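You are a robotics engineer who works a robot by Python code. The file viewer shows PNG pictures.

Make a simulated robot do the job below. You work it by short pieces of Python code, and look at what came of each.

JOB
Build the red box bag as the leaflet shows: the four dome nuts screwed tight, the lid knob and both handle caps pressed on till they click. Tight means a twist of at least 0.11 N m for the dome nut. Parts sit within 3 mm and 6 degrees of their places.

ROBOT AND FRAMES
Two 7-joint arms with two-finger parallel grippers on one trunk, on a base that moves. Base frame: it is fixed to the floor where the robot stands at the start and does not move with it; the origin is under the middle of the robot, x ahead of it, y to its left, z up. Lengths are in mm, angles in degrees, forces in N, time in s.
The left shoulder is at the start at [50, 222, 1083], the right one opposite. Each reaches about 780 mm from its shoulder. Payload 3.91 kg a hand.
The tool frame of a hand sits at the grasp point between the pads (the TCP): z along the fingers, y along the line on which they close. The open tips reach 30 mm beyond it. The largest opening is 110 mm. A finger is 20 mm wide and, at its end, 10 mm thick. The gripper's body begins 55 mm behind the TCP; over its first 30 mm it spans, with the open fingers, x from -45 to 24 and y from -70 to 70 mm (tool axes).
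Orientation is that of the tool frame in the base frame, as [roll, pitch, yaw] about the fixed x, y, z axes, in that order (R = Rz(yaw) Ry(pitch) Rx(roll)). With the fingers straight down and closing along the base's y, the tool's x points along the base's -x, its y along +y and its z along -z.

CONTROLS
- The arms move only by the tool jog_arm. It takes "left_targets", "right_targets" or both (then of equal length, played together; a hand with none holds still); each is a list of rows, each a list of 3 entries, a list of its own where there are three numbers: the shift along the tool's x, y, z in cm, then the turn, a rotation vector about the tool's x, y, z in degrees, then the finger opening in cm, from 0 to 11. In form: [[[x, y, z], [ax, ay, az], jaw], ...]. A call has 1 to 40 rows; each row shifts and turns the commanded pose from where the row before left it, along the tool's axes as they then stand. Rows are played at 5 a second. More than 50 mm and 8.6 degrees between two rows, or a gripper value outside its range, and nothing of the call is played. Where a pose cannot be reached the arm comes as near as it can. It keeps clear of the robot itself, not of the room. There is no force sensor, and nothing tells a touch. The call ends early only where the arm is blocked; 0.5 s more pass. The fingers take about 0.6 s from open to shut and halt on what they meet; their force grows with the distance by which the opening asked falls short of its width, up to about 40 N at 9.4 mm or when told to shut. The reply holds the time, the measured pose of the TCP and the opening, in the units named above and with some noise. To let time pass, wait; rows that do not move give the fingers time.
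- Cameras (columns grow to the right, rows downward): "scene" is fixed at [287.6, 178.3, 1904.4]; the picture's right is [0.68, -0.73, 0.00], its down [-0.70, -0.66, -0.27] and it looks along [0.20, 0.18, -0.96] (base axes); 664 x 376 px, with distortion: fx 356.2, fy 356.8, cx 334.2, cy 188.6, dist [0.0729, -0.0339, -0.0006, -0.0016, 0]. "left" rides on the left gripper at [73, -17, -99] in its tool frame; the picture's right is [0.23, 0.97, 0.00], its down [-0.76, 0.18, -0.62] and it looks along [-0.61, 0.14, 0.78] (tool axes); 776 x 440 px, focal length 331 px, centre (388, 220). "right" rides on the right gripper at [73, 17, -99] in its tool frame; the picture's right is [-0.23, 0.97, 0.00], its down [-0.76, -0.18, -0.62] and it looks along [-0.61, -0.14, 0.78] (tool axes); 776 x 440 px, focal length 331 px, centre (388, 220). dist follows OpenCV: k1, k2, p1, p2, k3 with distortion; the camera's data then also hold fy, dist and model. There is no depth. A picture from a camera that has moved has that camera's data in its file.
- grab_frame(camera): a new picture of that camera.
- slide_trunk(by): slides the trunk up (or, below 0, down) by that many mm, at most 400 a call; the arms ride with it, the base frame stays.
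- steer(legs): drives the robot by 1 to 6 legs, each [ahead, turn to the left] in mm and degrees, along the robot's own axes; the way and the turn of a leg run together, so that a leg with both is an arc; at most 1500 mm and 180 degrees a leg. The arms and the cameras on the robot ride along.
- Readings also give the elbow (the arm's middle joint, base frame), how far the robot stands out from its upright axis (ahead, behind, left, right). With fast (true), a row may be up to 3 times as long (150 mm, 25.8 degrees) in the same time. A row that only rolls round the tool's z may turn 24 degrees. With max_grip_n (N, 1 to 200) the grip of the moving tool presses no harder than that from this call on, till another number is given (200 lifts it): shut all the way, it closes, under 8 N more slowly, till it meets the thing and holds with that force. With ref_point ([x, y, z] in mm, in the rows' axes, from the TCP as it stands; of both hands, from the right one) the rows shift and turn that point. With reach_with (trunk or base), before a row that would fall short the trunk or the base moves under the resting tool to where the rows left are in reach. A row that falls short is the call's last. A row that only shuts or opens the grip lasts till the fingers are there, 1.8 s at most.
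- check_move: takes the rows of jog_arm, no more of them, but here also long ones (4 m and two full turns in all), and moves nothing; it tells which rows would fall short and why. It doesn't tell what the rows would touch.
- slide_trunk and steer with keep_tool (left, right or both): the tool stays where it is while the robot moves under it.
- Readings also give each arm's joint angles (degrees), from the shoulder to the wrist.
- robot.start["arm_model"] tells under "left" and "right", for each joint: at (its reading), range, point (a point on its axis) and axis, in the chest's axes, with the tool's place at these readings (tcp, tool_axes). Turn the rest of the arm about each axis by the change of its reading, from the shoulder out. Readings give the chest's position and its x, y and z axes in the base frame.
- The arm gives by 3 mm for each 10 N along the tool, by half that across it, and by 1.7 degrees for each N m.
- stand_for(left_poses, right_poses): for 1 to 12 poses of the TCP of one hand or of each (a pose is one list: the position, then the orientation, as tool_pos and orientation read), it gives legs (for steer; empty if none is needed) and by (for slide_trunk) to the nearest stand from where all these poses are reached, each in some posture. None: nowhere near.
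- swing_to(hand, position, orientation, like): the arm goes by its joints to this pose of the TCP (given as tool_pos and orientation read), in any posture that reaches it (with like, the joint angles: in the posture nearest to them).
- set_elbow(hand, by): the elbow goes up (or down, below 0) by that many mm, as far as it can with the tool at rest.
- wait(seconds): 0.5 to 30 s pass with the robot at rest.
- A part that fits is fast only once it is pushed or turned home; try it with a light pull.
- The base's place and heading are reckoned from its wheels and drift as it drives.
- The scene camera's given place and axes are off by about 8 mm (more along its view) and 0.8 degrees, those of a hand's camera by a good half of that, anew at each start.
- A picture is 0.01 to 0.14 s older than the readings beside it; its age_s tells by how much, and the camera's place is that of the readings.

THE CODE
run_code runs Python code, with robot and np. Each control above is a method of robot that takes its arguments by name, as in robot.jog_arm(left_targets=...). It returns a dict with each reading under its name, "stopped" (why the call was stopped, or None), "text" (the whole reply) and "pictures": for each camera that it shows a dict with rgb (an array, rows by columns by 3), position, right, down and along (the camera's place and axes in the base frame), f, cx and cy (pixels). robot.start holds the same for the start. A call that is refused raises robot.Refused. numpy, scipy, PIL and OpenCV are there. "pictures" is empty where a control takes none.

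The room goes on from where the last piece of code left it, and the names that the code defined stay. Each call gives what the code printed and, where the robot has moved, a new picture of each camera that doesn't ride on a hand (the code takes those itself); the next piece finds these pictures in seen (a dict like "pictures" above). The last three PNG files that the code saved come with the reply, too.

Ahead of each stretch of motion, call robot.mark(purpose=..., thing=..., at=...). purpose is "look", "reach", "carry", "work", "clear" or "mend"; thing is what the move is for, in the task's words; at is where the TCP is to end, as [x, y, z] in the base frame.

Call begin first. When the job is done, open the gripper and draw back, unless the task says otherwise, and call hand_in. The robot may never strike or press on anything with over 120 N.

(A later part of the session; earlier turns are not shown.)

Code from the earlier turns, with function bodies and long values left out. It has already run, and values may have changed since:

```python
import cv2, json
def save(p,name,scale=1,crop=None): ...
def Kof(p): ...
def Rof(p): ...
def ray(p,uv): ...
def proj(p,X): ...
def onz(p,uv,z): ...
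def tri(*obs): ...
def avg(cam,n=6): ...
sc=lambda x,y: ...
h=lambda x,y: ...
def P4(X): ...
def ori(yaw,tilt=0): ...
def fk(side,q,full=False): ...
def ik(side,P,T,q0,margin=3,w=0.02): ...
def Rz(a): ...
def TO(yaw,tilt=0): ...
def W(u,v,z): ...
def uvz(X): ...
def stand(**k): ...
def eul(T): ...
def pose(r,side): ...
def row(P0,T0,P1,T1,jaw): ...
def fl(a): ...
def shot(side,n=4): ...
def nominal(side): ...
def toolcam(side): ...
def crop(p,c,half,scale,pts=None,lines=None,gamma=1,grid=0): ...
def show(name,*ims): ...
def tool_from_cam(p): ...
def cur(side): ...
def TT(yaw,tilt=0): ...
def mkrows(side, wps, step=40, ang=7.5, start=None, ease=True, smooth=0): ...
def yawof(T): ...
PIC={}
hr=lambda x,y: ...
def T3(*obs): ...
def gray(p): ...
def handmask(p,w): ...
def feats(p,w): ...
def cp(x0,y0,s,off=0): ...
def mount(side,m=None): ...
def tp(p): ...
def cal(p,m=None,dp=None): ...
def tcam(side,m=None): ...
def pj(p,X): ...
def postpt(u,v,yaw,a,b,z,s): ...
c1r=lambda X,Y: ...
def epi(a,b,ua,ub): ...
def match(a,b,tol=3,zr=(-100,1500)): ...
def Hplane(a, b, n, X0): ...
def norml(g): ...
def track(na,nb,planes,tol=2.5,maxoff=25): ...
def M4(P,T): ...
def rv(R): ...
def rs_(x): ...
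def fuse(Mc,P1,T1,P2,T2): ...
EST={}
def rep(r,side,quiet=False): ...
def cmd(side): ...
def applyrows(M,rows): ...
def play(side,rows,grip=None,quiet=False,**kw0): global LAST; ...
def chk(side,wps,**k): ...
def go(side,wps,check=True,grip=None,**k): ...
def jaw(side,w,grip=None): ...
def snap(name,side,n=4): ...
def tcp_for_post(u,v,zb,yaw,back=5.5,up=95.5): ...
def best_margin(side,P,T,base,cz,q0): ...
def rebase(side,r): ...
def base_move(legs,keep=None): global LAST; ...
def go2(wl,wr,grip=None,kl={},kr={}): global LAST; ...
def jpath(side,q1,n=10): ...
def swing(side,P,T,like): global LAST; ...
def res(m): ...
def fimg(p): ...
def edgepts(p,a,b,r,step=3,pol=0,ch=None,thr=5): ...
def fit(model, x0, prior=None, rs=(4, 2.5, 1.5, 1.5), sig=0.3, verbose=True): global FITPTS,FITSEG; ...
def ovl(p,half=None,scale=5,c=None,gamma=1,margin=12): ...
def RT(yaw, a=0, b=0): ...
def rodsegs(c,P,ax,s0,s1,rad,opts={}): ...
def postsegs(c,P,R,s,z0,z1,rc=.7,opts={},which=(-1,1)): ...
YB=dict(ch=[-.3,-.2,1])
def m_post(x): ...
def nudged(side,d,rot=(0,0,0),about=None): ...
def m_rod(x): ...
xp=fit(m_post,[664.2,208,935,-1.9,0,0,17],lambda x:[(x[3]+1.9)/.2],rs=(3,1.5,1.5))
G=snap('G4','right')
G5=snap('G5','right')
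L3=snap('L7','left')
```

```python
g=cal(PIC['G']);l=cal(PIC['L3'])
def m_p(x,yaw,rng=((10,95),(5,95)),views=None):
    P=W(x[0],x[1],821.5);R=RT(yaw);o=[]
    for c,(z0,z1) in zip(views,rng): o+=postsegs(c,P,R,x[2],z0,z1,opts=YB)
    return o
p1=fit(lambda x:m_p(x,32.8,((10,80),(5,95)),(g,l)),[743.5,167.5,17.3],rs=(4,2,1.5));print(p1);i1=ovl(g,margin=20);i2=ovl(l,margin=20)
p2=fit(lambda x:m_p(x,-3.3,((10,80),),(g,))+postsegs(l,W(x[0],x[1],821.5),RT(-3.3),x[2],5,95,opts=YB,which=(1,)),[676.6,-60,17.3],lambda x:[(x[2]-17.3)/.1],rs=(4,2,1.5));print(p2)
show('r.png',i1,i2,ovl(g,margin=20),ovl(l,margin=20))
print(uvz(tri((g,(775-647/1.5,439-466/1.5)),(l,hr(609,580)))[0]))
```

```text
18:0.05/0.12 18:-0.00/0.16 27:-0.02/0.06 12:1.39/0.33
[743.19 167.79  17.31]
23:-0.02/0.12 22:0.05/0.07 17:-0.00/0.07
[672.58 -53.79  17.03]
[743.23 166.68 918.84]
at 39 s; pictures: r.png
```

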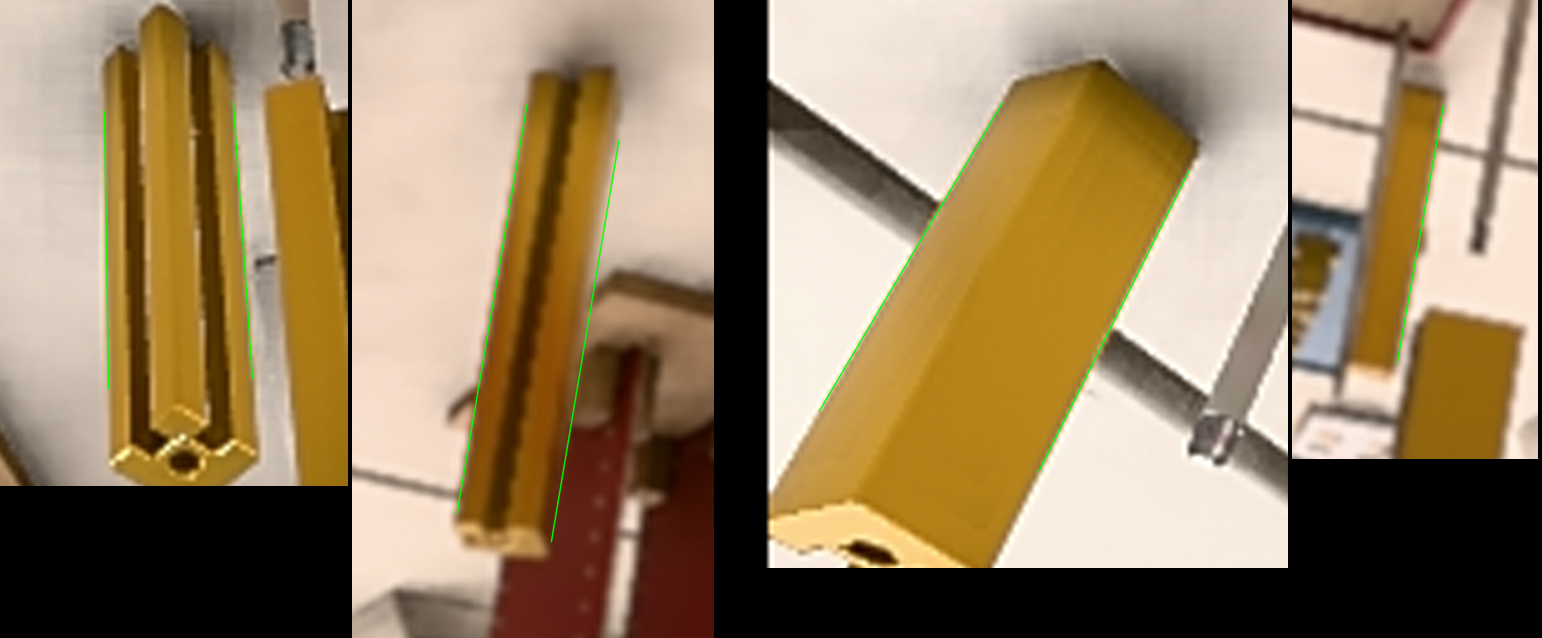

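```python
robot.mark(purpose='clear',thing='first corner post',at=fl(W(660,208,990)))
play('right',[[[0,0,0],[0,0,0],4.2]],quiet=True)
robot.mark(purpose='reach',thing='second corner post',at=fl(W(743.5,167.6,917)))
P,T=cmd('right')
r=go('right',[(P+W(0,0,62),None,42,30),(W(738,170,990),TT(32.8,0),42),(W(743.5,167.6,960),None,40,30),(W(743.5,167.6,917),None,38,22)])
Hh=snap('H','right');L3=snap('L8','left')
show('r.png',crop(Hh,(395,150),(90,120),3.5,grid=20),crop(L3,(430,110),(90,110),3.5,grid=20))
```

```text
right cmd [743.5, 167.6, 917.0] yaw 32.8 | cam-cmd [-0.0, -0.5, 0.6] rd-cmd [-0.6, -1.0, 0.5] rot [-0.18, 0.19, 0.24] w 38.5 q [89, 34, -98, 95, -92, 81, -142] elb [630.0, -95.0, 1153.0] cz 1158.9 t 42.6
at 43 s; pictures: scene, r.png
```

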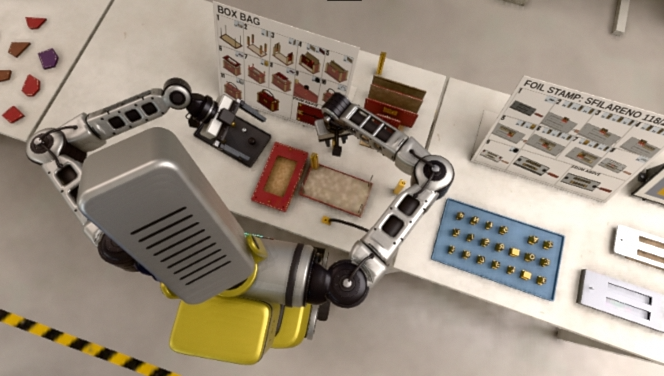

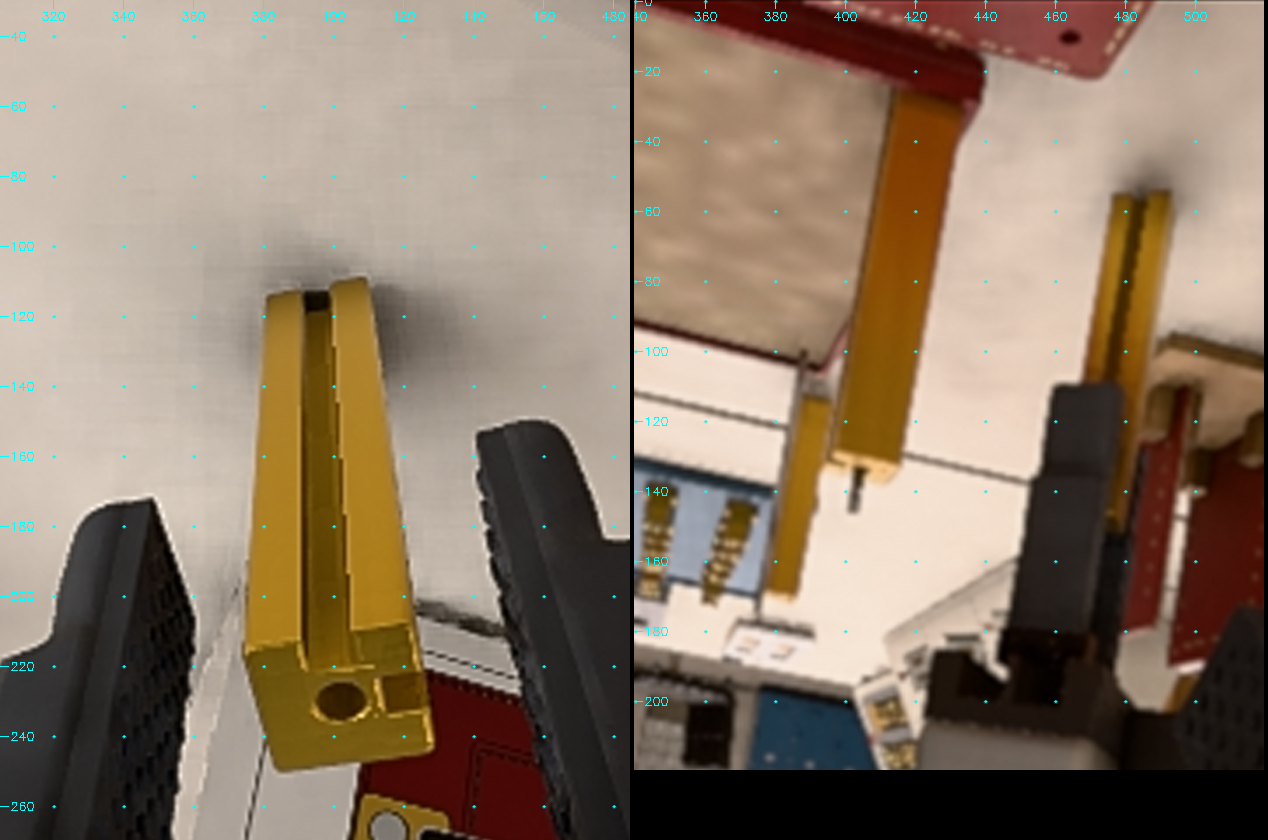

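```python
jaw('right',0)
robot.mark(purpose='carry',thing='second corner post onto the far right rod',at=fl(W(658.2,24.1,928)))
P,T=cmd('right')
r=go('right',[(P+W(0,0,35),None),(W(705,90,1045),TT(14)),(W(658.2,24.1,1051),TT(-2.0))],smooth=1)
G=snap('I','right');L3=snap('L9','left');Gc=cal(G);L3c=cal(L3)
show('r.png',crop(G,(395,100),(60,80),6,grid=10),crop(L3,pj(L3c,W(658,24,935)),(30,70),7,grid=10))
```

```text
right cmd [743.5, 167.6, 917.0] yaw 32.8 | cam-cmd [0.1, -0.7, 0.4] rd-cmd [-0.6, -1.1, 0.3] rot [-0.17, 0.19, 0.24] w 17.5 q [89, 34, -98, 95, -92, 81, -142] elb [630.0, -95.0, 1153.0] cz 1158.9 t 43.2 
right cmd [658.2, 24.1, 1051.0] yaw -2.0 | cam-cmd [0.9, -1.0, -1.9] rd-cmd [0.2, 0.4, -0.5] rot [0.09, 0.06, 0.08] w 17.6 q [107, 67, -93, 122, -77, 98, -113] elb [520.0, -229.0, 1198.0] cz 1158.2 t 45.3
at 45 s; pictures: scene, r.png
```

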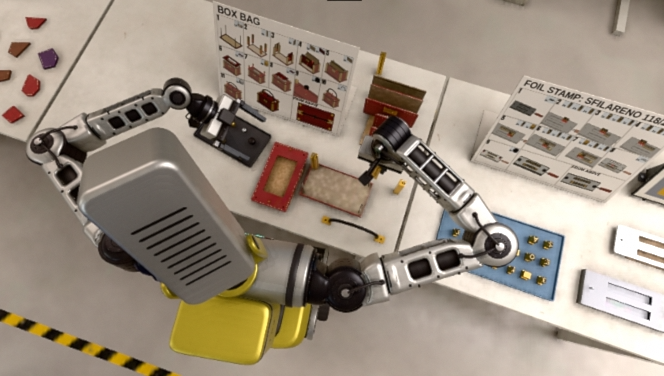

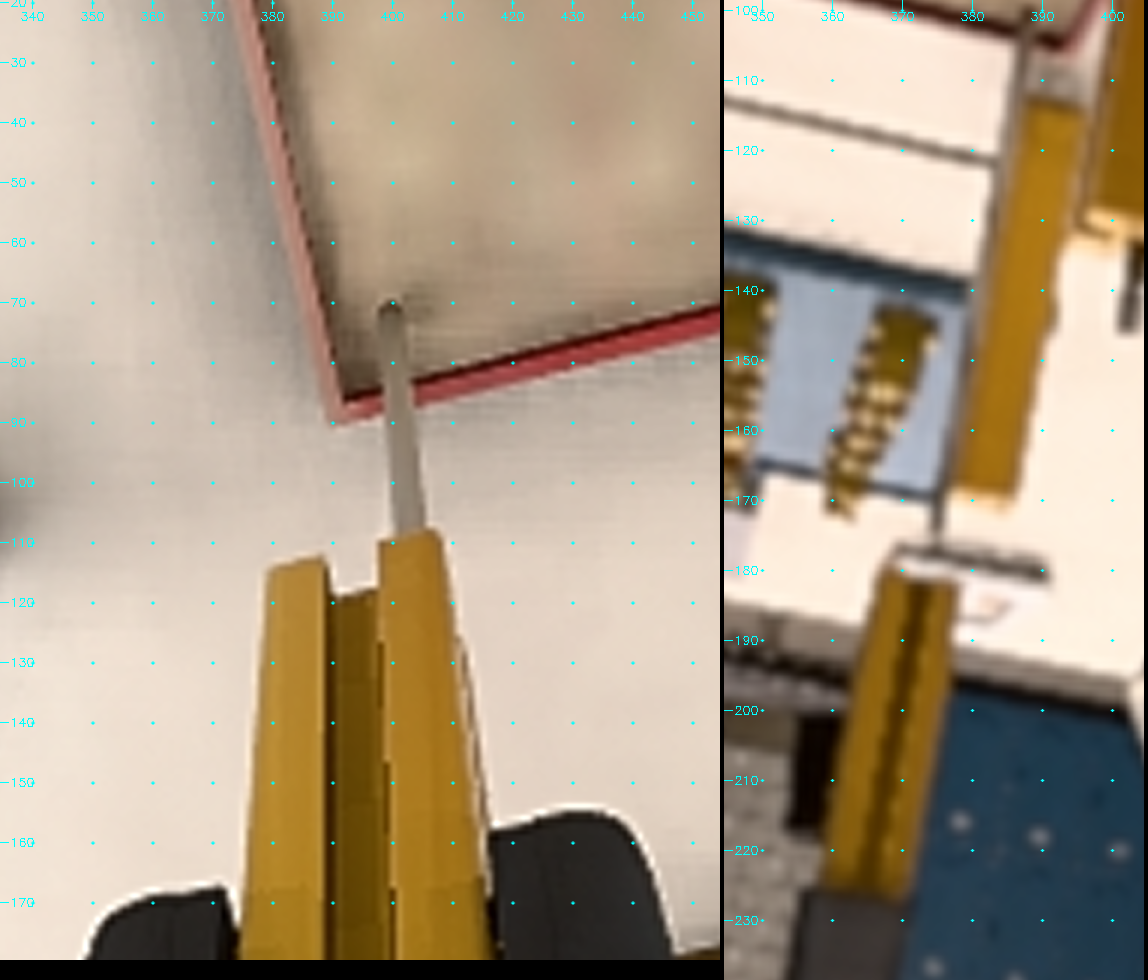

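```python
def m_post(x,zl=(3,60),zr=(3,45)):
    P=W(*x[:3]);R=RT(x[3],x[4],x[5]);s=x[6]
    o=postsegs(Gc,P,R,s,*zr,opts=YB)+postsegs(L3c,P,R,x[7],*zl,opts=dict(ch=[.6,.4,-1]))
    o+=[(L3c,P+R@[-7,s/2,0],P+R@[7,s/2,0],YB),(Gc,P+R@[-8.8,-8,0],P+R@[-8.8,-3.5,0],YB),(Gc,P+R@[-8.8,8,0],P+R@[-8.8,3.5,0],YB)]
    return o
xp=fit(lambda x:m_post(x)[:5],[658.2,24.1,953,-1.9,0,0,17.3,17.3],lambda x:[(x[3]+1.9)/.05,x[4]/.3,x[5]/.3],rs=(3,1.5,1.5));print('post',xp)
i1=ovl(G);i2=ovl(L3,scale=8)
def m_rod(x):
    P=W(x[0],x[1],944);ax=RT(0,x[2],x[3])[:,2]
    return rodsegs(Gc,P,ax,-110,-90,x[4])+rodsegs(Gc,P,ax,-60,-22,x[4])+rodsegs(L3c,P,ax,-10,-3,x[5],dict(step=1.5))
xr=fit(m_rod,[658.5,29,0,0,1.85,1.7],lambda x:[x[2]/.15,x[3]/.15],rs=(3,1.5,1.2));print('rod',xr)
show('r.png',i1,i2,ovl(G,scale=8),ovl(L3,scale=14))
print('rod base',uvz(onz(Gc,(399.7,71.3),831.5)))
print('post foot (right cam)',uvz(onz(Gc,((379.2+407.9)/2,(114.4+107.4)/2),xp[2])))
```

```text
10:0.01/0.15 11:0.02/0.23 12:-0.01/0.67 13:0.01/0.08 3:0.02/0.19
post [656.96  24.7  954.08  -1.9    0.22  -0.19  17.04  16.87]
1:0.05/0.00 2:0.00/0.11 5:-0.02/0.18 5:0.02/0.19 3:0.03/0.08 3:0.03/0.08
rod [659.34  28.99  -0.02   0.     1.89   0.  ]
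rod base [660.11  28.94 831.5 ]
post foot (right cam) [650.29  24.62 954.08]
at 45 s; pictures: r.png
```

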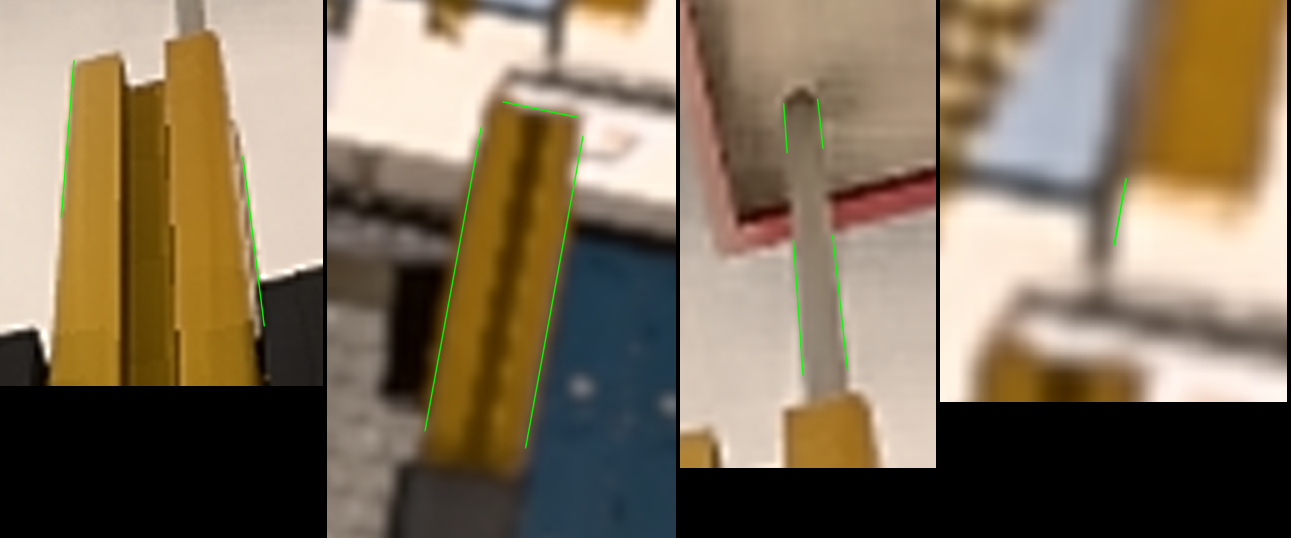

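```python
def oriented(c,A_,B_,inside,opts):
    a,b,i=pj(c,A_),pj(c,B_),pj(c,inside);t=b-a
    if np.array([-t[1],t[0]])@(a-i)<0: A_,B_=B_,A_
    return (c,A_,B_,opts)
def rodsegs(c,P,ax,s0,s1,rad,opts=dict(pol=1)):
    d=np.cross(ax,P-c['position']);d/=np.linalg.norm(d)
    return [oriented(c,P+ax*s0+k*rad*d,P+ax*s1+k*rad*d,P+ax*s0+k*(rad-5)*d,opts) for k in (-1,1)]
def m_rod(x):
    P=W(x[0],x[1],944);ax=RT(0,x[2],x[3])[:,2]
    return rodsegs(Gc,P,ax,-110,-90,x[4],{})+rodsegs(Gc,P,ax,-60,-22,x[4])+rodsegs(L3c,P,ax,-8,-2,x[5],dict(step=1,pol=1))
xr=fit(m_rod,[657.7,29,0,0,1.85,1.7],lambda x:[x[2]/.15,x[3]/.15],rs=(2,1.5,1.2));print('rod',xr)
d=xr[:2]-xp[:2];print(d)
r=go('right',[nudged('right',(.5*(d[0]+1.0),d[1],-7.5))])
G=snap('I2','right');L3=snap('L10','left');Gc=cal(G);L3c=cal(L3)
xp=fit(lambda x:m_post(x)[:5],[657.7,29,946.5,-1.9,0,0,17.3,17.3],lambda x:[(x[3]+1.9)/.05,x[4]/.3,x[5]/.3],rs=(3,1.5,1.5));print('post',xp)
i1=ovl(G);i2=ovl(L3,scale=8)
xr=fit(lambda x:m_rod(x)[:2]+rodsegs(Gc,W(x[0],x[1],944),RT(0,x[2],x[3])[:,2],-65,-30,x[4]),xr,lambda x:[x[2]/.15,x[3]/.15,(x[0]-xr[0])/.01,(x[5]-1.7)],rs=(2,1.5,1.2));print('rod',xr)
show('r.png',i1,i2,ovl(G,scale=8))
```

```text
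2:-0.01/0.27 2:-0.32/0.56 5:-0.06/0.23 5:-0.05/0.28 4:-0.01/0.13 4:-0.00/0.17
rod [657.66  29.23   0.     0.     1.81   1.72]
[0.7  4.53]
right cmd [659.0, 28.6, 1043.5] yaw -2.0 | cam-cmd [0.4, -0.5, -0.8] rd-cmd [-1.2, -0.3, -0.6] rot [-0.03, 0.18, 0.18] w 17.6 q [106, 66, -93, 123, -78, 96, -112] elb [527.0, -224.0, 1194.0] cz 1158.2 t 46.0 
10:0.01/0.08 11:-0.02/0.19 12:-0.09/0.63 13:0.02/0.23 3:-0.02/0.19
post [657.62  28.88 946.31  -1.9    0.12  -0.08  17.16  16.94]
2:-0.14/0.09 2:-0.17/0.13 4:0.06/0.03 4:0.09/0.18
rod [657.66  28.68  -0.02   0.     1.79   1.7 ]
at 46 s; pictures: scene, r.png
```

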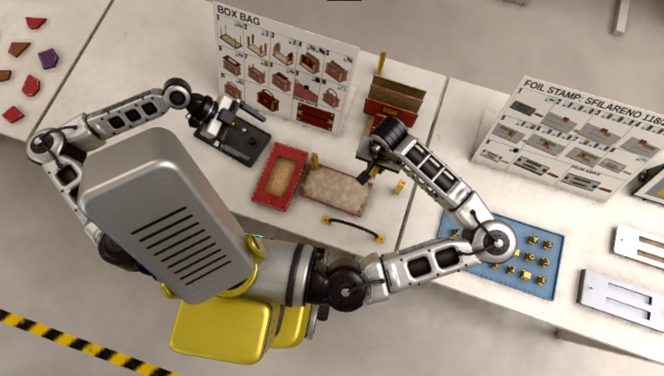

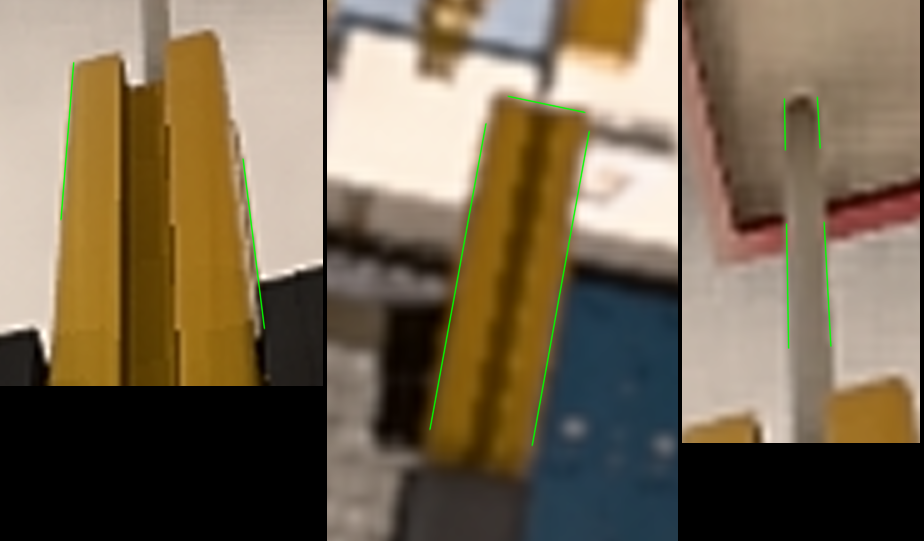

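```python
def shift_of(a,b,box):
    x0,y0,x1,y1=box; ga=gray(a).astype(np.float32);gb=gray(b).astype(np.float32)
    t=ga[y0:y1,x0:x1]; m=12; s_=gb[max(0,y0-m):y1+m,x0-m:x1+m]
    r_=cv2.matchTemplate(s_,t,cv2.TM_CCOEFF_NORMED);j,i=np.unravel_index(r_.argmax(),r_.shape)
    def sub(v,k): return k+(.5*(v[k-1]-v[k+1])/(v[k-1]-2*v[k]+v[k+1]) if 0<k<len(v)-1 else 0)
    return round(sub(r_[j],i)-m,2),round(sub(r_[:,i],j)-(y0-max(0,y0-m)),2),round(float(r_.max()),2)
G0=G
r=go('right',[nudged('right',(0,-.15,-12))],step=7)
G=snap('I3','right');L3=snap('L11','left');Gc=cal(G);L3c=cal(L3)
xp=fit(lambda x:m_post(x)[:5],[657.7,28.8,934.5,-1.9,0,0,17.3,17.3],lambda x:[(x[3]+1.9)/.05,x[4]/.3,x[5]/.3],rs=(3,1.5,1.5));print('post',xp)
sh=shift_of(G0,G,(385,212,420,245));print(sh)
if xp[2]<936.5 and abs(sh[1])<1:
    r=go('right',[(W(*uvz(cmd('right')[0])[:2],942),None,None,20),(W(*uvz(cmd('right')[0])[:2],928),None,None,9)])
G=snap('I4','right');L3=snap('L12','left');Gc=cal(G);L3c=cal(L3)
show('r.png',crop(G,(395,180),(50,90),5,grid=10),crop(L3,pj(L3c,W(658,24,885)),(30,55),8,grid=10))
```

```text
right cmd [659.0, 28.5, 1031.5] yaw -2.0 | cam-cmd [0.6, -0.8, -0.8] rd-cmd [0.2, -1.2, -3.0] rot [0.12, 0.14, 0.17] w 17.6 q [105, 67, -94, 123, -80, 95, -112] elb [524.0, -226.0, 1192.0] cz 1158.2 t 46.9 
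10:0.01/0.12 11:-0.01/0.19 12:0.08/0.45 13:-0.11/0.62 2:-0.00/0.09
post [657.77  28.67 933.3   -1.9    0.24  -0.04  17.07  14.88]
(np.float64(0.01), np.float64(0.0), 1.0)
right cmd [659.0, 28.5, 928.0] yaw -2.0 | cam-cmd [0.2, -0.4, 1.1] rd-cmd [-0.6, -0.8, 1.9] rot [-0.05, 0.17, 0.18] w 17.6 q [94, 66, -103, 124, -94, 82, -111] elb [531.0, -224.0, 1162.0] cz 1157.1 t 48.7
at 49 s; pictures: scene, r.png
```

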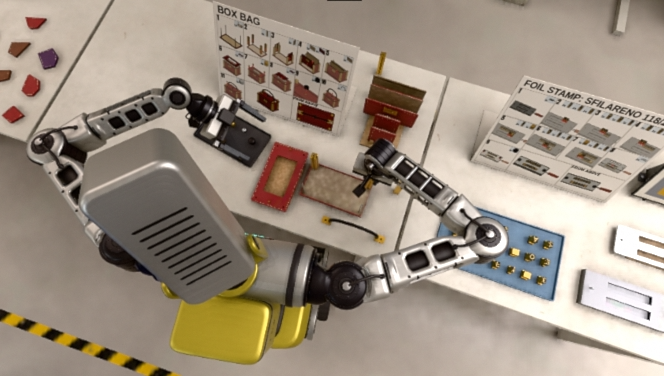

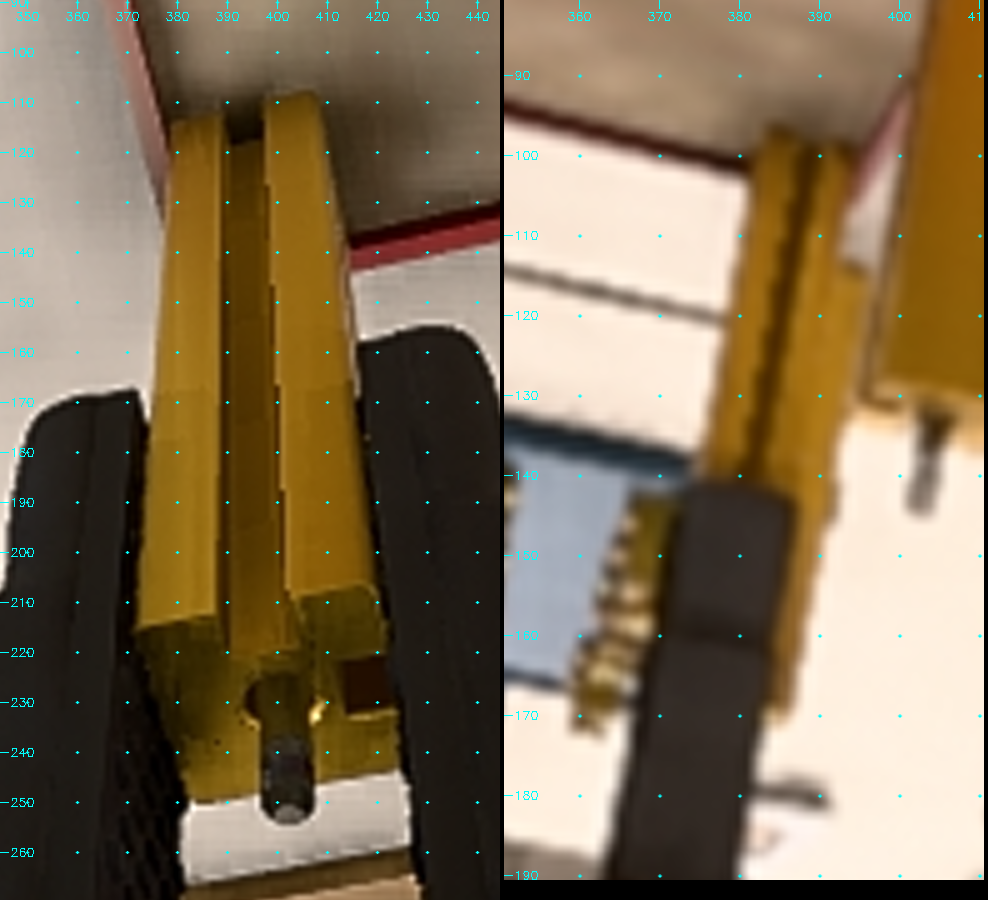

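```python
for t in [-15,-20]:
    print(t,chk('right',[(W(659,28,990),None),(W(674,-58,975),TT(-93,t)),(W(674,-58,917),None),(W(674,-58,1000),None),(W(572,32,1052),TT(-2,t)),(W(572,32,928),None)])[1])
    for z in [1052,990,928]: print(best_margin('right',W(572,32,z),TT(-2,t),(262,224,9.3),1158,[100,80,-90,120,-80,90,-90]))
```

```text
-15 every row is in reach
([131, 66, -118, 130, -58, 93, -109], 14, 4, np.float64(0.0), [498, -231, 1240])
([109, 69, -108, 132, -70, 90, -107], 12, 4, np.float64(0.0), [509, -235, 1194])
([89, 69, -99, 131, -83, 87, -107], 13, 4, np.float64(0.0), [514, -235, 1152])
-20 every row is in reach
([133, 64, -123, 127, -53, 93, -112], 17, 4, np.float64(0.0), [502, -225, 1250])
([111, 67, -112, 129, -66, 90, -110], 15, 4, np.float64(0.0), [515, -230, 1200])
([88, 68, -99, 128, -78, 88, -110], 16, 4, np.float64(0.0), [520, -230, 1150])
at 49 s; pictures: scene
```

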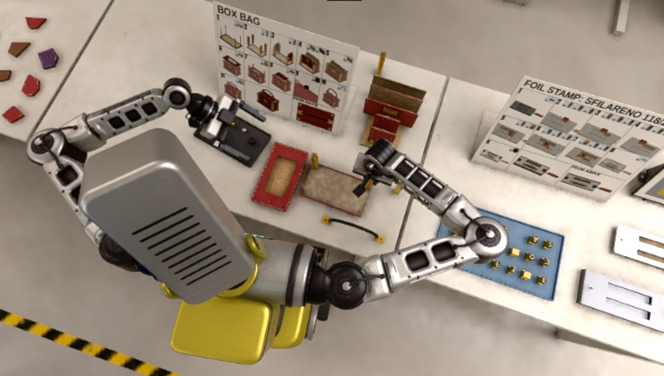

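```python
robot.mark(purpose='clear',thing='second corner post',at=fl(W(659,28,990)))
play('right',[[[0,0,0],[0,0,0],4.2]],quiet=True)
robot.mark(purpose='reach',thing='third corner post',at=fl(W(674,-60,917)))
P,T=cmd('right')
r=go('right',[(P+W(0,0,60),None,42,30),(W(674,-61,968),TT(-93.3,-12),44)])
G=snap('J','right');L3=snap('L13','left');Gc=cal(G);L3c=cal(L3)
show('r.png',crop(G,(395,160),(60,70),6,grid=10),crop(L3,pj(L3c,W(674,-57,900)),(30,55),8,grid=10))
```

```text
right cmd [674.0, -61.0, 968.0] yaw -93.3 | cam-cmd [-0.3, 0.4, 1.3] rd-cmd [-2.1, -0.9, 0.5] rot [0.11, -0.25, -0.19] w 43.3 q [96, 86, -97, 117, -81, 81, -47] elb [437.0, -271.0, 1159.0] cz 1158.6 t 53.0
at 53 s; pictures: scene, r.png
```

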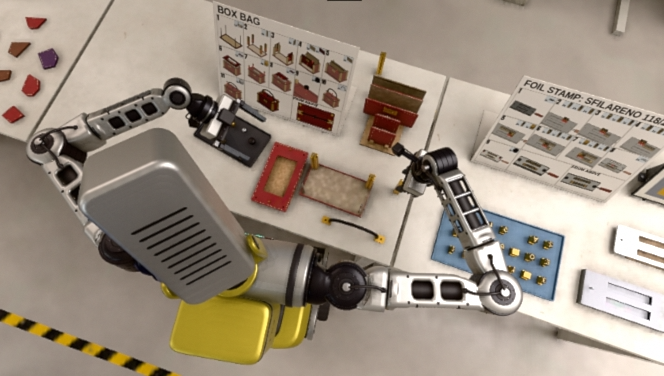

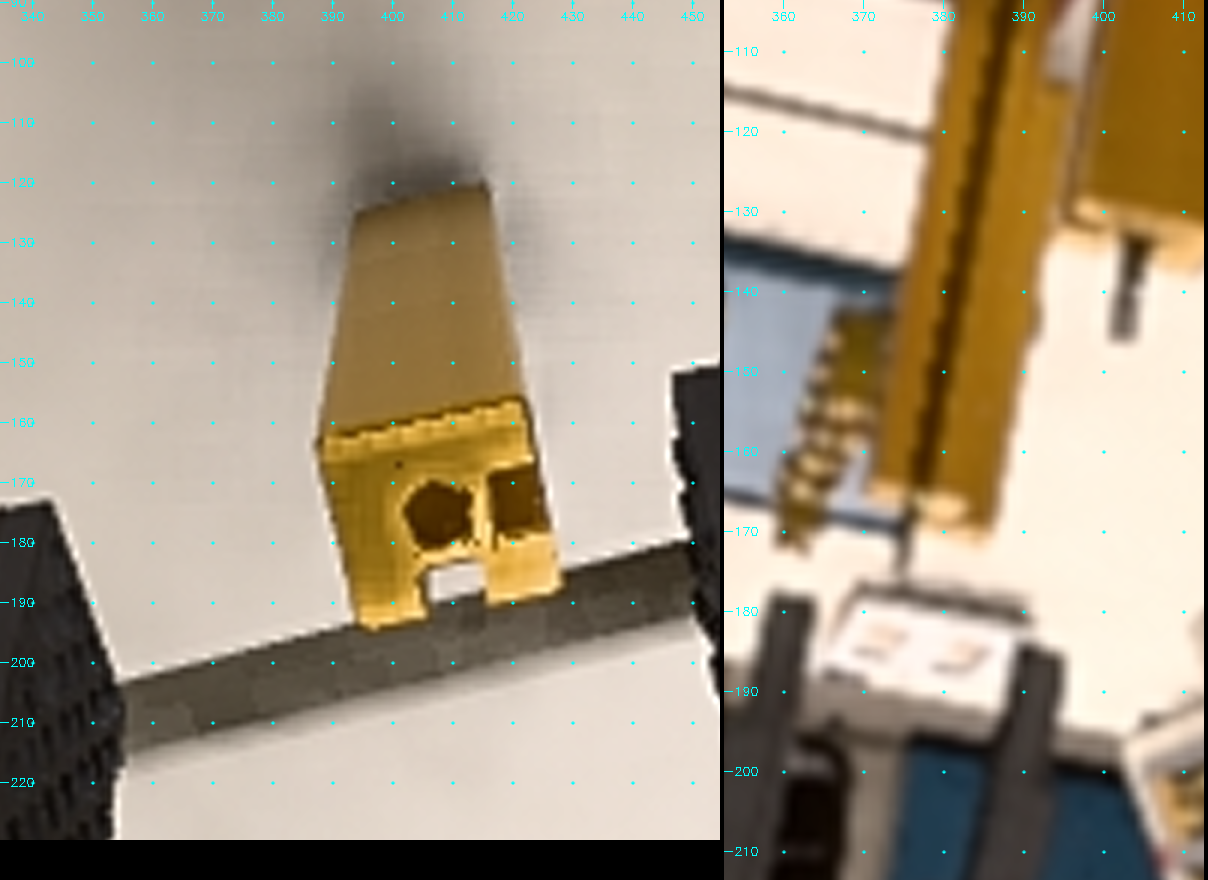

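```python
c_=cp(335,90,6)
Q=uvz(onz(Gc,[c_(314,436),c_(526,394),c_(564,592),c_(358,631)],920));print(Q,Q.mean(0))
e=[Q[1]-Q[0],Q[2]-Q[3],Q[3]-Q[0],Q[2]-Q[1]];print([np.degrees(np.arctan2(a[1],a[0])) for a in e],[np.linalg.norm(a) for a in e])
yw=np.mean([np.degrees(np.arctan2(a[1],a[0]))+k for a,k in zip(e,[-90,-90,0,0])]);c=Q.mean(0)
off=uvz(cmd('right')[0]-EST['right'][0]);print(yw,off)
r=go('right',[(W(c[0]+off[0],c[1]-2.6+off[1],950),TT(yw,-12),42,25),(W(c[0]+off[0],c[1]-2.6+off[1],917),None,38,22)])
jaw('right',0)
G=snap('J2','right');show('r.png',crop(G,(395,190),(60,80),5,grid=10))
```

```text
[[668.99 -49.99 920.  ]
 [686.51 -51.17 920.  ]
 [685.62 -68.56 920.  ]
 [667.85 -67.47 920.  ]] [677.24 -59.3  920.  ]
[np.float64(-3.8565386467783145), np.float64(-3.5282402087088243), np.float64(-93.75489188752199), np.float64(-92.9332698207111)] [np.float64(17.553916645341975), np.float64(17.803762275810612), np.float64(17.515562902347085), np.float64(17.415783394764258)]
-93.51823514093005 [ 0.66  0.16 -0.42]
right cmd [677.9, -61.7, 917.0] yaw -93.5 | cam-cmd [0.7, -0.9, -0.7] rd-cmd [-1.0, -0.9, -0.3] rot [0.07, -0.05, 0.11] w 38.2 q [89, 85, -100, 115, -86, 72, -49] elb [443.0, -266.0, 1154.0] cz 1158.6 t 54.1 
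right cmd [677.9, -61.7, 917.0] yaw -93.5 | cam-cmd [0.6, -0.9, -0.7] rd-cmd [-1.0, -0.9, -0.3] rot [0.06, -0.07, 0.11] w 17.8 q [89, 85, -100, 115, -86, 72, -49] elb [443.0, -266.0, 1154.0] cz 1158.6 t 54.7
at 55 s; pictures: scene, r.png
```

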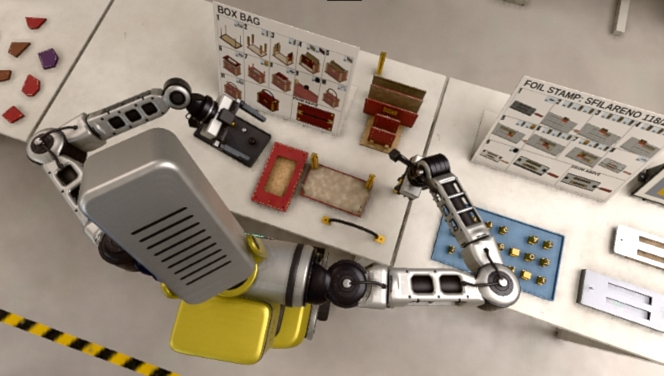

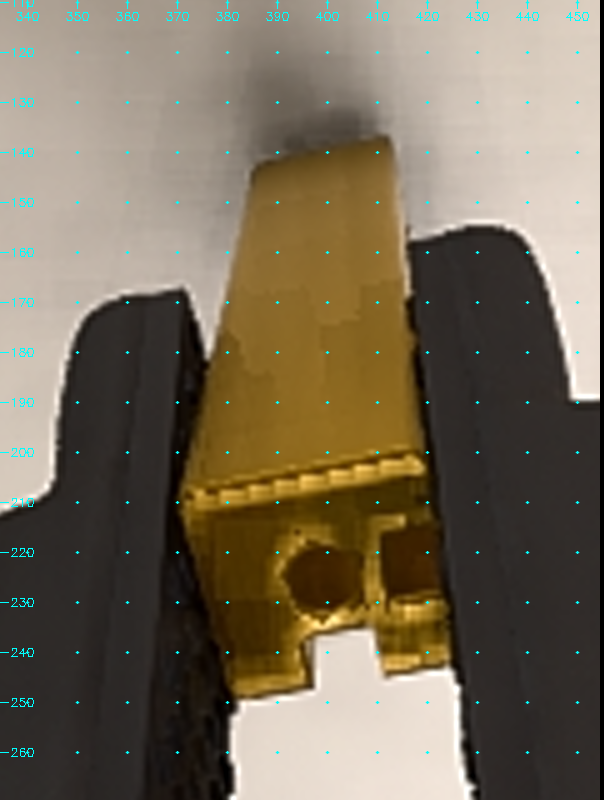

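```python
robot.mark(purpose='carry',thing='third corner post onto the near right rod',at=fl(W(572,32,928)))
P,T=cmd('right')
r=go('right',[(P+W(0,0,35),None),(W(630,-30,1048),TT(-45,-12)),(W(571.5,32,1051),TT(-2.1,-12))],smooth=1)
G=snap('K','right');L3=snap('L14','left');Gc=cal(G);L3c=cal(L3)
show('r.png',crop(G,(395,140),(50,60),7,grid=10),crop(L3,pj(L3c,W(568,32,935)),(30,60),7,grid=10))
```

```text
right cmd [571.5, 32.0, 1051.0] yaw -2.1 | cam-cmd [1.5, -0.8, -1.1] rd-cmd [-0.9, -1.0, -2.1] rot [-0.21, -0.16, 0.0] w 17.8 q [106, 70, -89, 133, -63, 101, -103] elb [509.0, -238.0, 1191.0] cz 1158.6 t 58.0
at 58 s; pictures: scene, r.png
```

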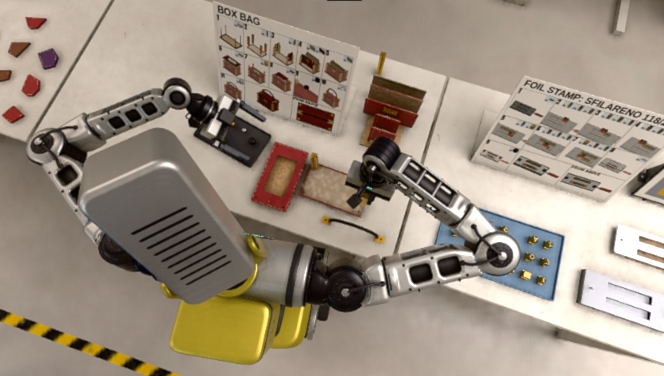

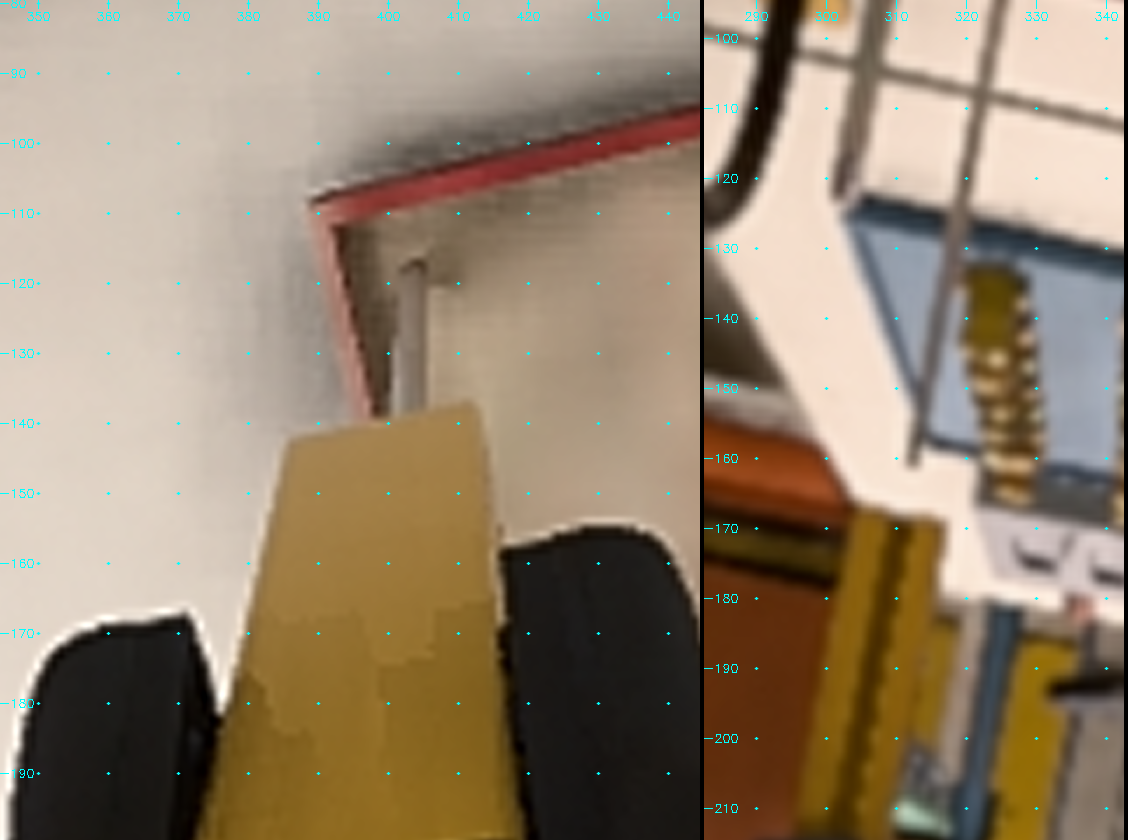

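```python
def m_post3(x):
    P=W(*x[:3]);R=RT(x[3],x[4],x[5]);s=x[6]
    o=postsegs(Gc,P,R,s,5,50,opts=dict(ch=[.6,.4,-1]))
    o+=rodsegs(L3c,P+R@[0,7.5,0],R[:,2],4,55,x[7],dict(pol=1,ch=[.6,.5,0]))
    o+=[(L3c,P+R@[-7,s/2,0],P+R@[7,s/2,0],YB)]
    return o
def m_rod3(x):
    P=W(x[0],x[1],944);ax=RT(0,x[2],x[3])[:,2]
    return rodsegs(Gc,P,ax,-105,-55,x[4],dict(ch=[.5,0,-1],thr=1.5,step=2))+rodsegs(L3c,P,ax,-105,-5,x[5])
xp=fit(m_post3,[567.3,32,953,-2.1,0,0,17.3,2.3],lambda x:[(x[3]+2.1)/.05,x[4]/.3,x[5]/.3],rs=(2,1.5,1.2));print('post',xp)
i1=ovl(G);i2=ovl(L3,scale=8)
xr=fit(m_rod3,[567.8,34,0,0,1.85,1.7],lambda x:[x[2]/.15,x[3]/.15],rs=(2,1.5,1.2));print('rod',xr)
show('r.png',i1,i2,ovl(G,scale=10),ovl(L3,scale=8))
print('rod base',uvz(onz(Gc,(403.3,118),831.5)))
print('post foot (right cam)',uvz(onz(Gc,((385.5+412.7)/2,(142.5+136.6)/2),xp[2])))
```

```text
7:0.00/0.05 0 12:-0.01/0.09 12:0.00/0.12 3:-0.03/0.18
post [570.62  49.24 958.54  -2.1   -0.3   -0.05  41.44   2.19]
5:-0.01/0.05 5:-0.03/0.15 21:-0.00/0.09 21:0.00/0.09
rod [568.54  34.19  -0.03  -0.03   0.8    1.69]
rod base [569.13  30.67 831.5 ]
post foot (right cam) [560.69  31.75 958.54]
at 58 s; pictures: r.png
```

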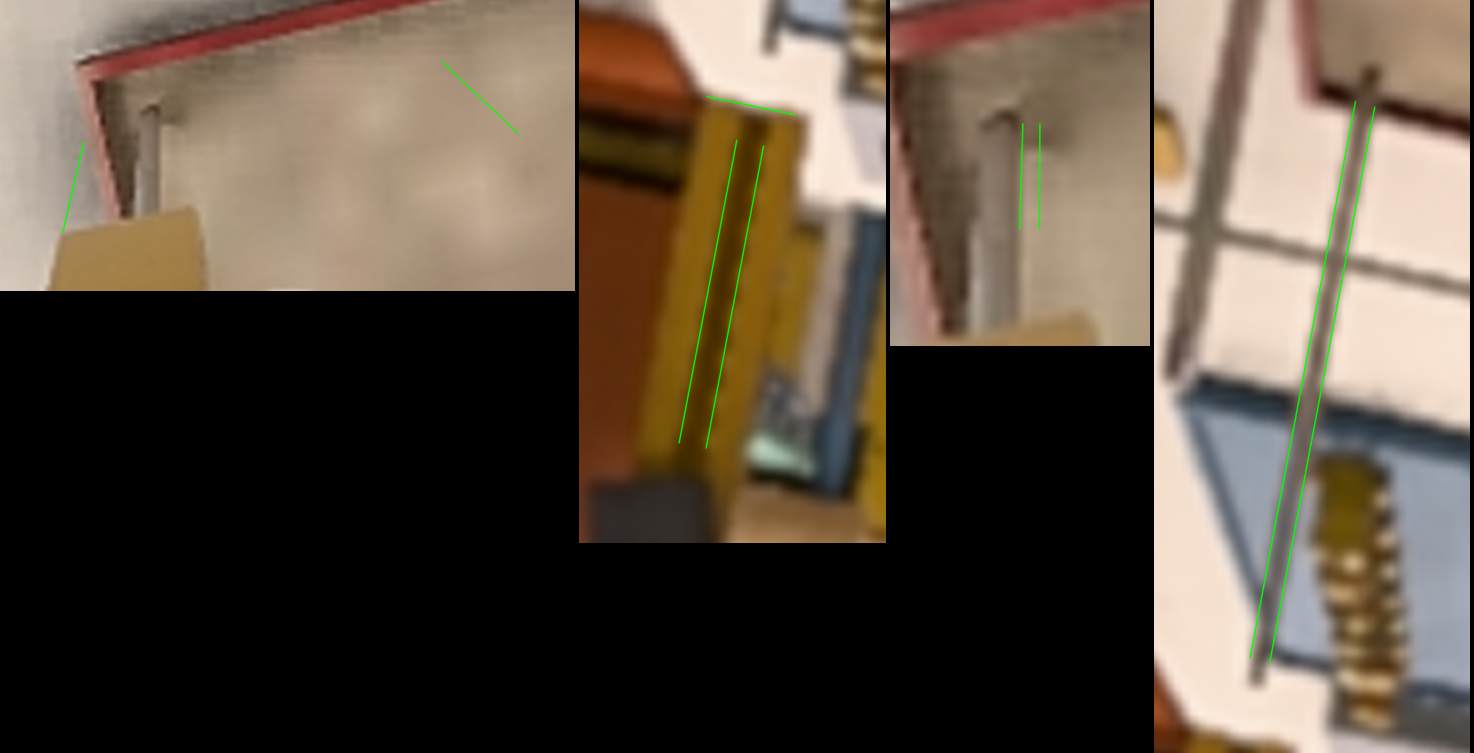

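```python
def m_post3(x):
    P=W(*x[:3]);R=RT(x[3],x[4],x[5]);s=x[6]
    o=[]
    for k in (-1,1): o.append((Gc,P+R@[-8.5,k*s/2,3],P+R@[-8.5,k*s/2,30],dict(ch=[.3,0,-1],thr=2,step=2)))
    o+=rodsegs(L3c,P+R@[0,7.5,0],R[:,2],4,55,x[7],dict(pol=1,ch=[.6,.5,0]))
    o+=[(L3c,P+R@[-7,s/2,0],P+R@[7,s/2,0],YB)]
    return o
def m_rod3(x):
    P=W(x[0],x[1],944);ax=RT(0,x[2],x[3])[:,2]
    return rodsegs(Gc,P,ax,-105,-50,x[4],dict(ch=[.8,.2,-1],pol=1,thr=1,step=2))+rodsegs(L3c,P,ax,-105,-5,x[5])
xp=fit(m_post3,[568.3,31.7,953,-2.1,0,0,17.3,2.3],lambda x:[(x[3]+2.1)/.05,x[4]/.3,x[5]/.3,(x[6]-17.3)/.3],rs=(3,1.5,1.2));print('post',xp)
i1=ovl(G,scale=10);i2=ovl(L3,scale=8)
xr=fit(m_rod3,[568,30.8,0,0,1.85,1.7],lambda x:[x[2]/.1,x[3]/.15],rs=(2,1.5,1.2));print('rod',xr)
show('r.png',i1,i2,ovl(G,scale=10),ovl(L3,scale=8))
print('post foot (right cam)',uvz(onz(Gc,((385.5+412.7)/2,(142.5+136.6)/2),xp[2])))
```

```text
5:-0.00/0.13 5:0.10/0.36 12:-0.01/0.10 12:0.00/0.12 3:-0.03/0.19
post [568.69  31.76 953.99  -2.1   -0.17  -0.1   16.82   2.27]
5:0.01/0.27 5:-0.07/0.16 21:0.00/0.09 21:0.02/0.11
rod [568.22  31.36  -0.02  -0.03   1.71   1.69]
post foot (right cam) [561.67  31.4  953.99]
at 58 s; pictures: r.png
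```

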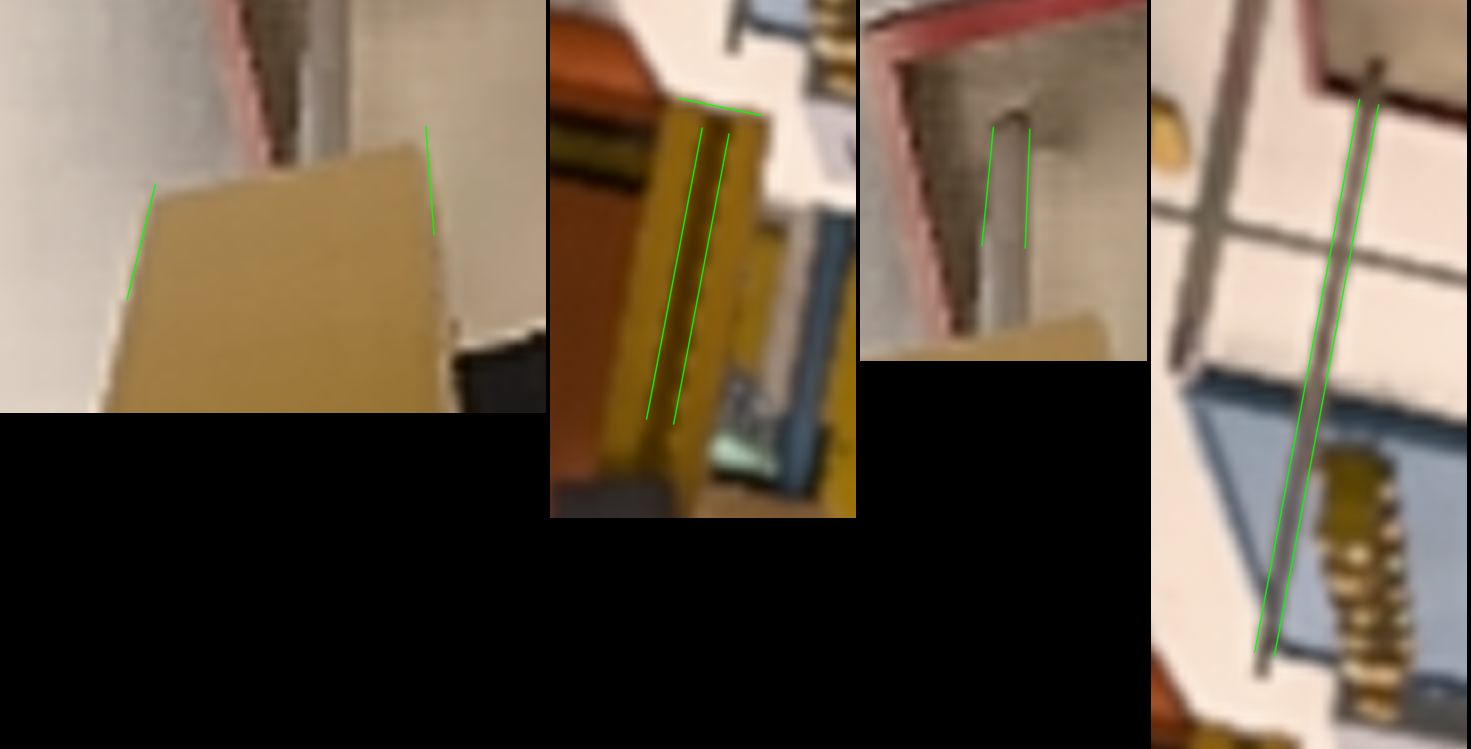

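```python
G0=G
r=go('right',[nudged('right',(-.55,-.45,-5))+(None,6),nudged('right',(-.55,-.45,-19))+(None,6)])
G=snap('K2','right');L3=snap('L15','left');Gc=cal(G);L3c=cal(L3)
xp=fit(m_post3,[568.2,31.3,935,-2.1,0,0,17,2.3],lambda x:[(x[3]+2.1)/.05,x[4]/.3,x[5]/.3,(x[6]-17.3)/.3],rs=(3,1.5,1.2));print('post',xp)
sh=shift_of(G0,G,(380,203,420,245));print(sh);i1=ovl(L3,scale=8,margin=20)
if xp[2]<936.5 and abs(sh[1])<1:
    r=go('right',[(W(*uvz(cmd('right')[0])[:2],942),None,None,20),(W(*uvz(cmd('right')[0])[:2],928),None,None,9)])
G=snap('K3','right');L3=snap('L16','left');Gc=cal(G);L3c=cal(L3)
show('r.png',i1,crop(G,(395,180),(50,90),5,grid=10),crop(L3,pj(L3c,W(568,32,885)),(30,55),8,grid=10))
```

```text
right cmd [571.0, 31.5, 1032.0] yaw -2.1 | cam-cmd [0.1, -0.6, -1.6] rd-cmd [-1.2, 0.2, 0.0] rot [-0.17, -0.06, -0.29] w 17.8 q [104, 71, -91, 134, -67, 98, -103] elb [509.0, -237.0, 1184.0] cz 1158.6 t 59.5 
5:-0.01/0.14 4:0.13/0.43 12:0.00/0.07 12:-0.01/0.15 3:-0.05/0.08
post [567.58  31.93 934.62  -2.1   -0.09  -0.14  16.87   2.22]
(np.float64(0.0), np.float64(0.03), 1.0)
right cmd [571.0, 31.5, 928.0] yaw -2.1 | cam-cmd [-0.9, -1.0, 0.1] rd-cmd [-0.5, -1.5, 0.7] rot [-0.02, -0.19, -0.19] w 17.8 q [89, 71, -100, 135, -87, 85, -105] elb [509.0, -236.0, 1154.0] cz 1160.0 t 61.4
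at 62 s; pictures: scene, r.png
```

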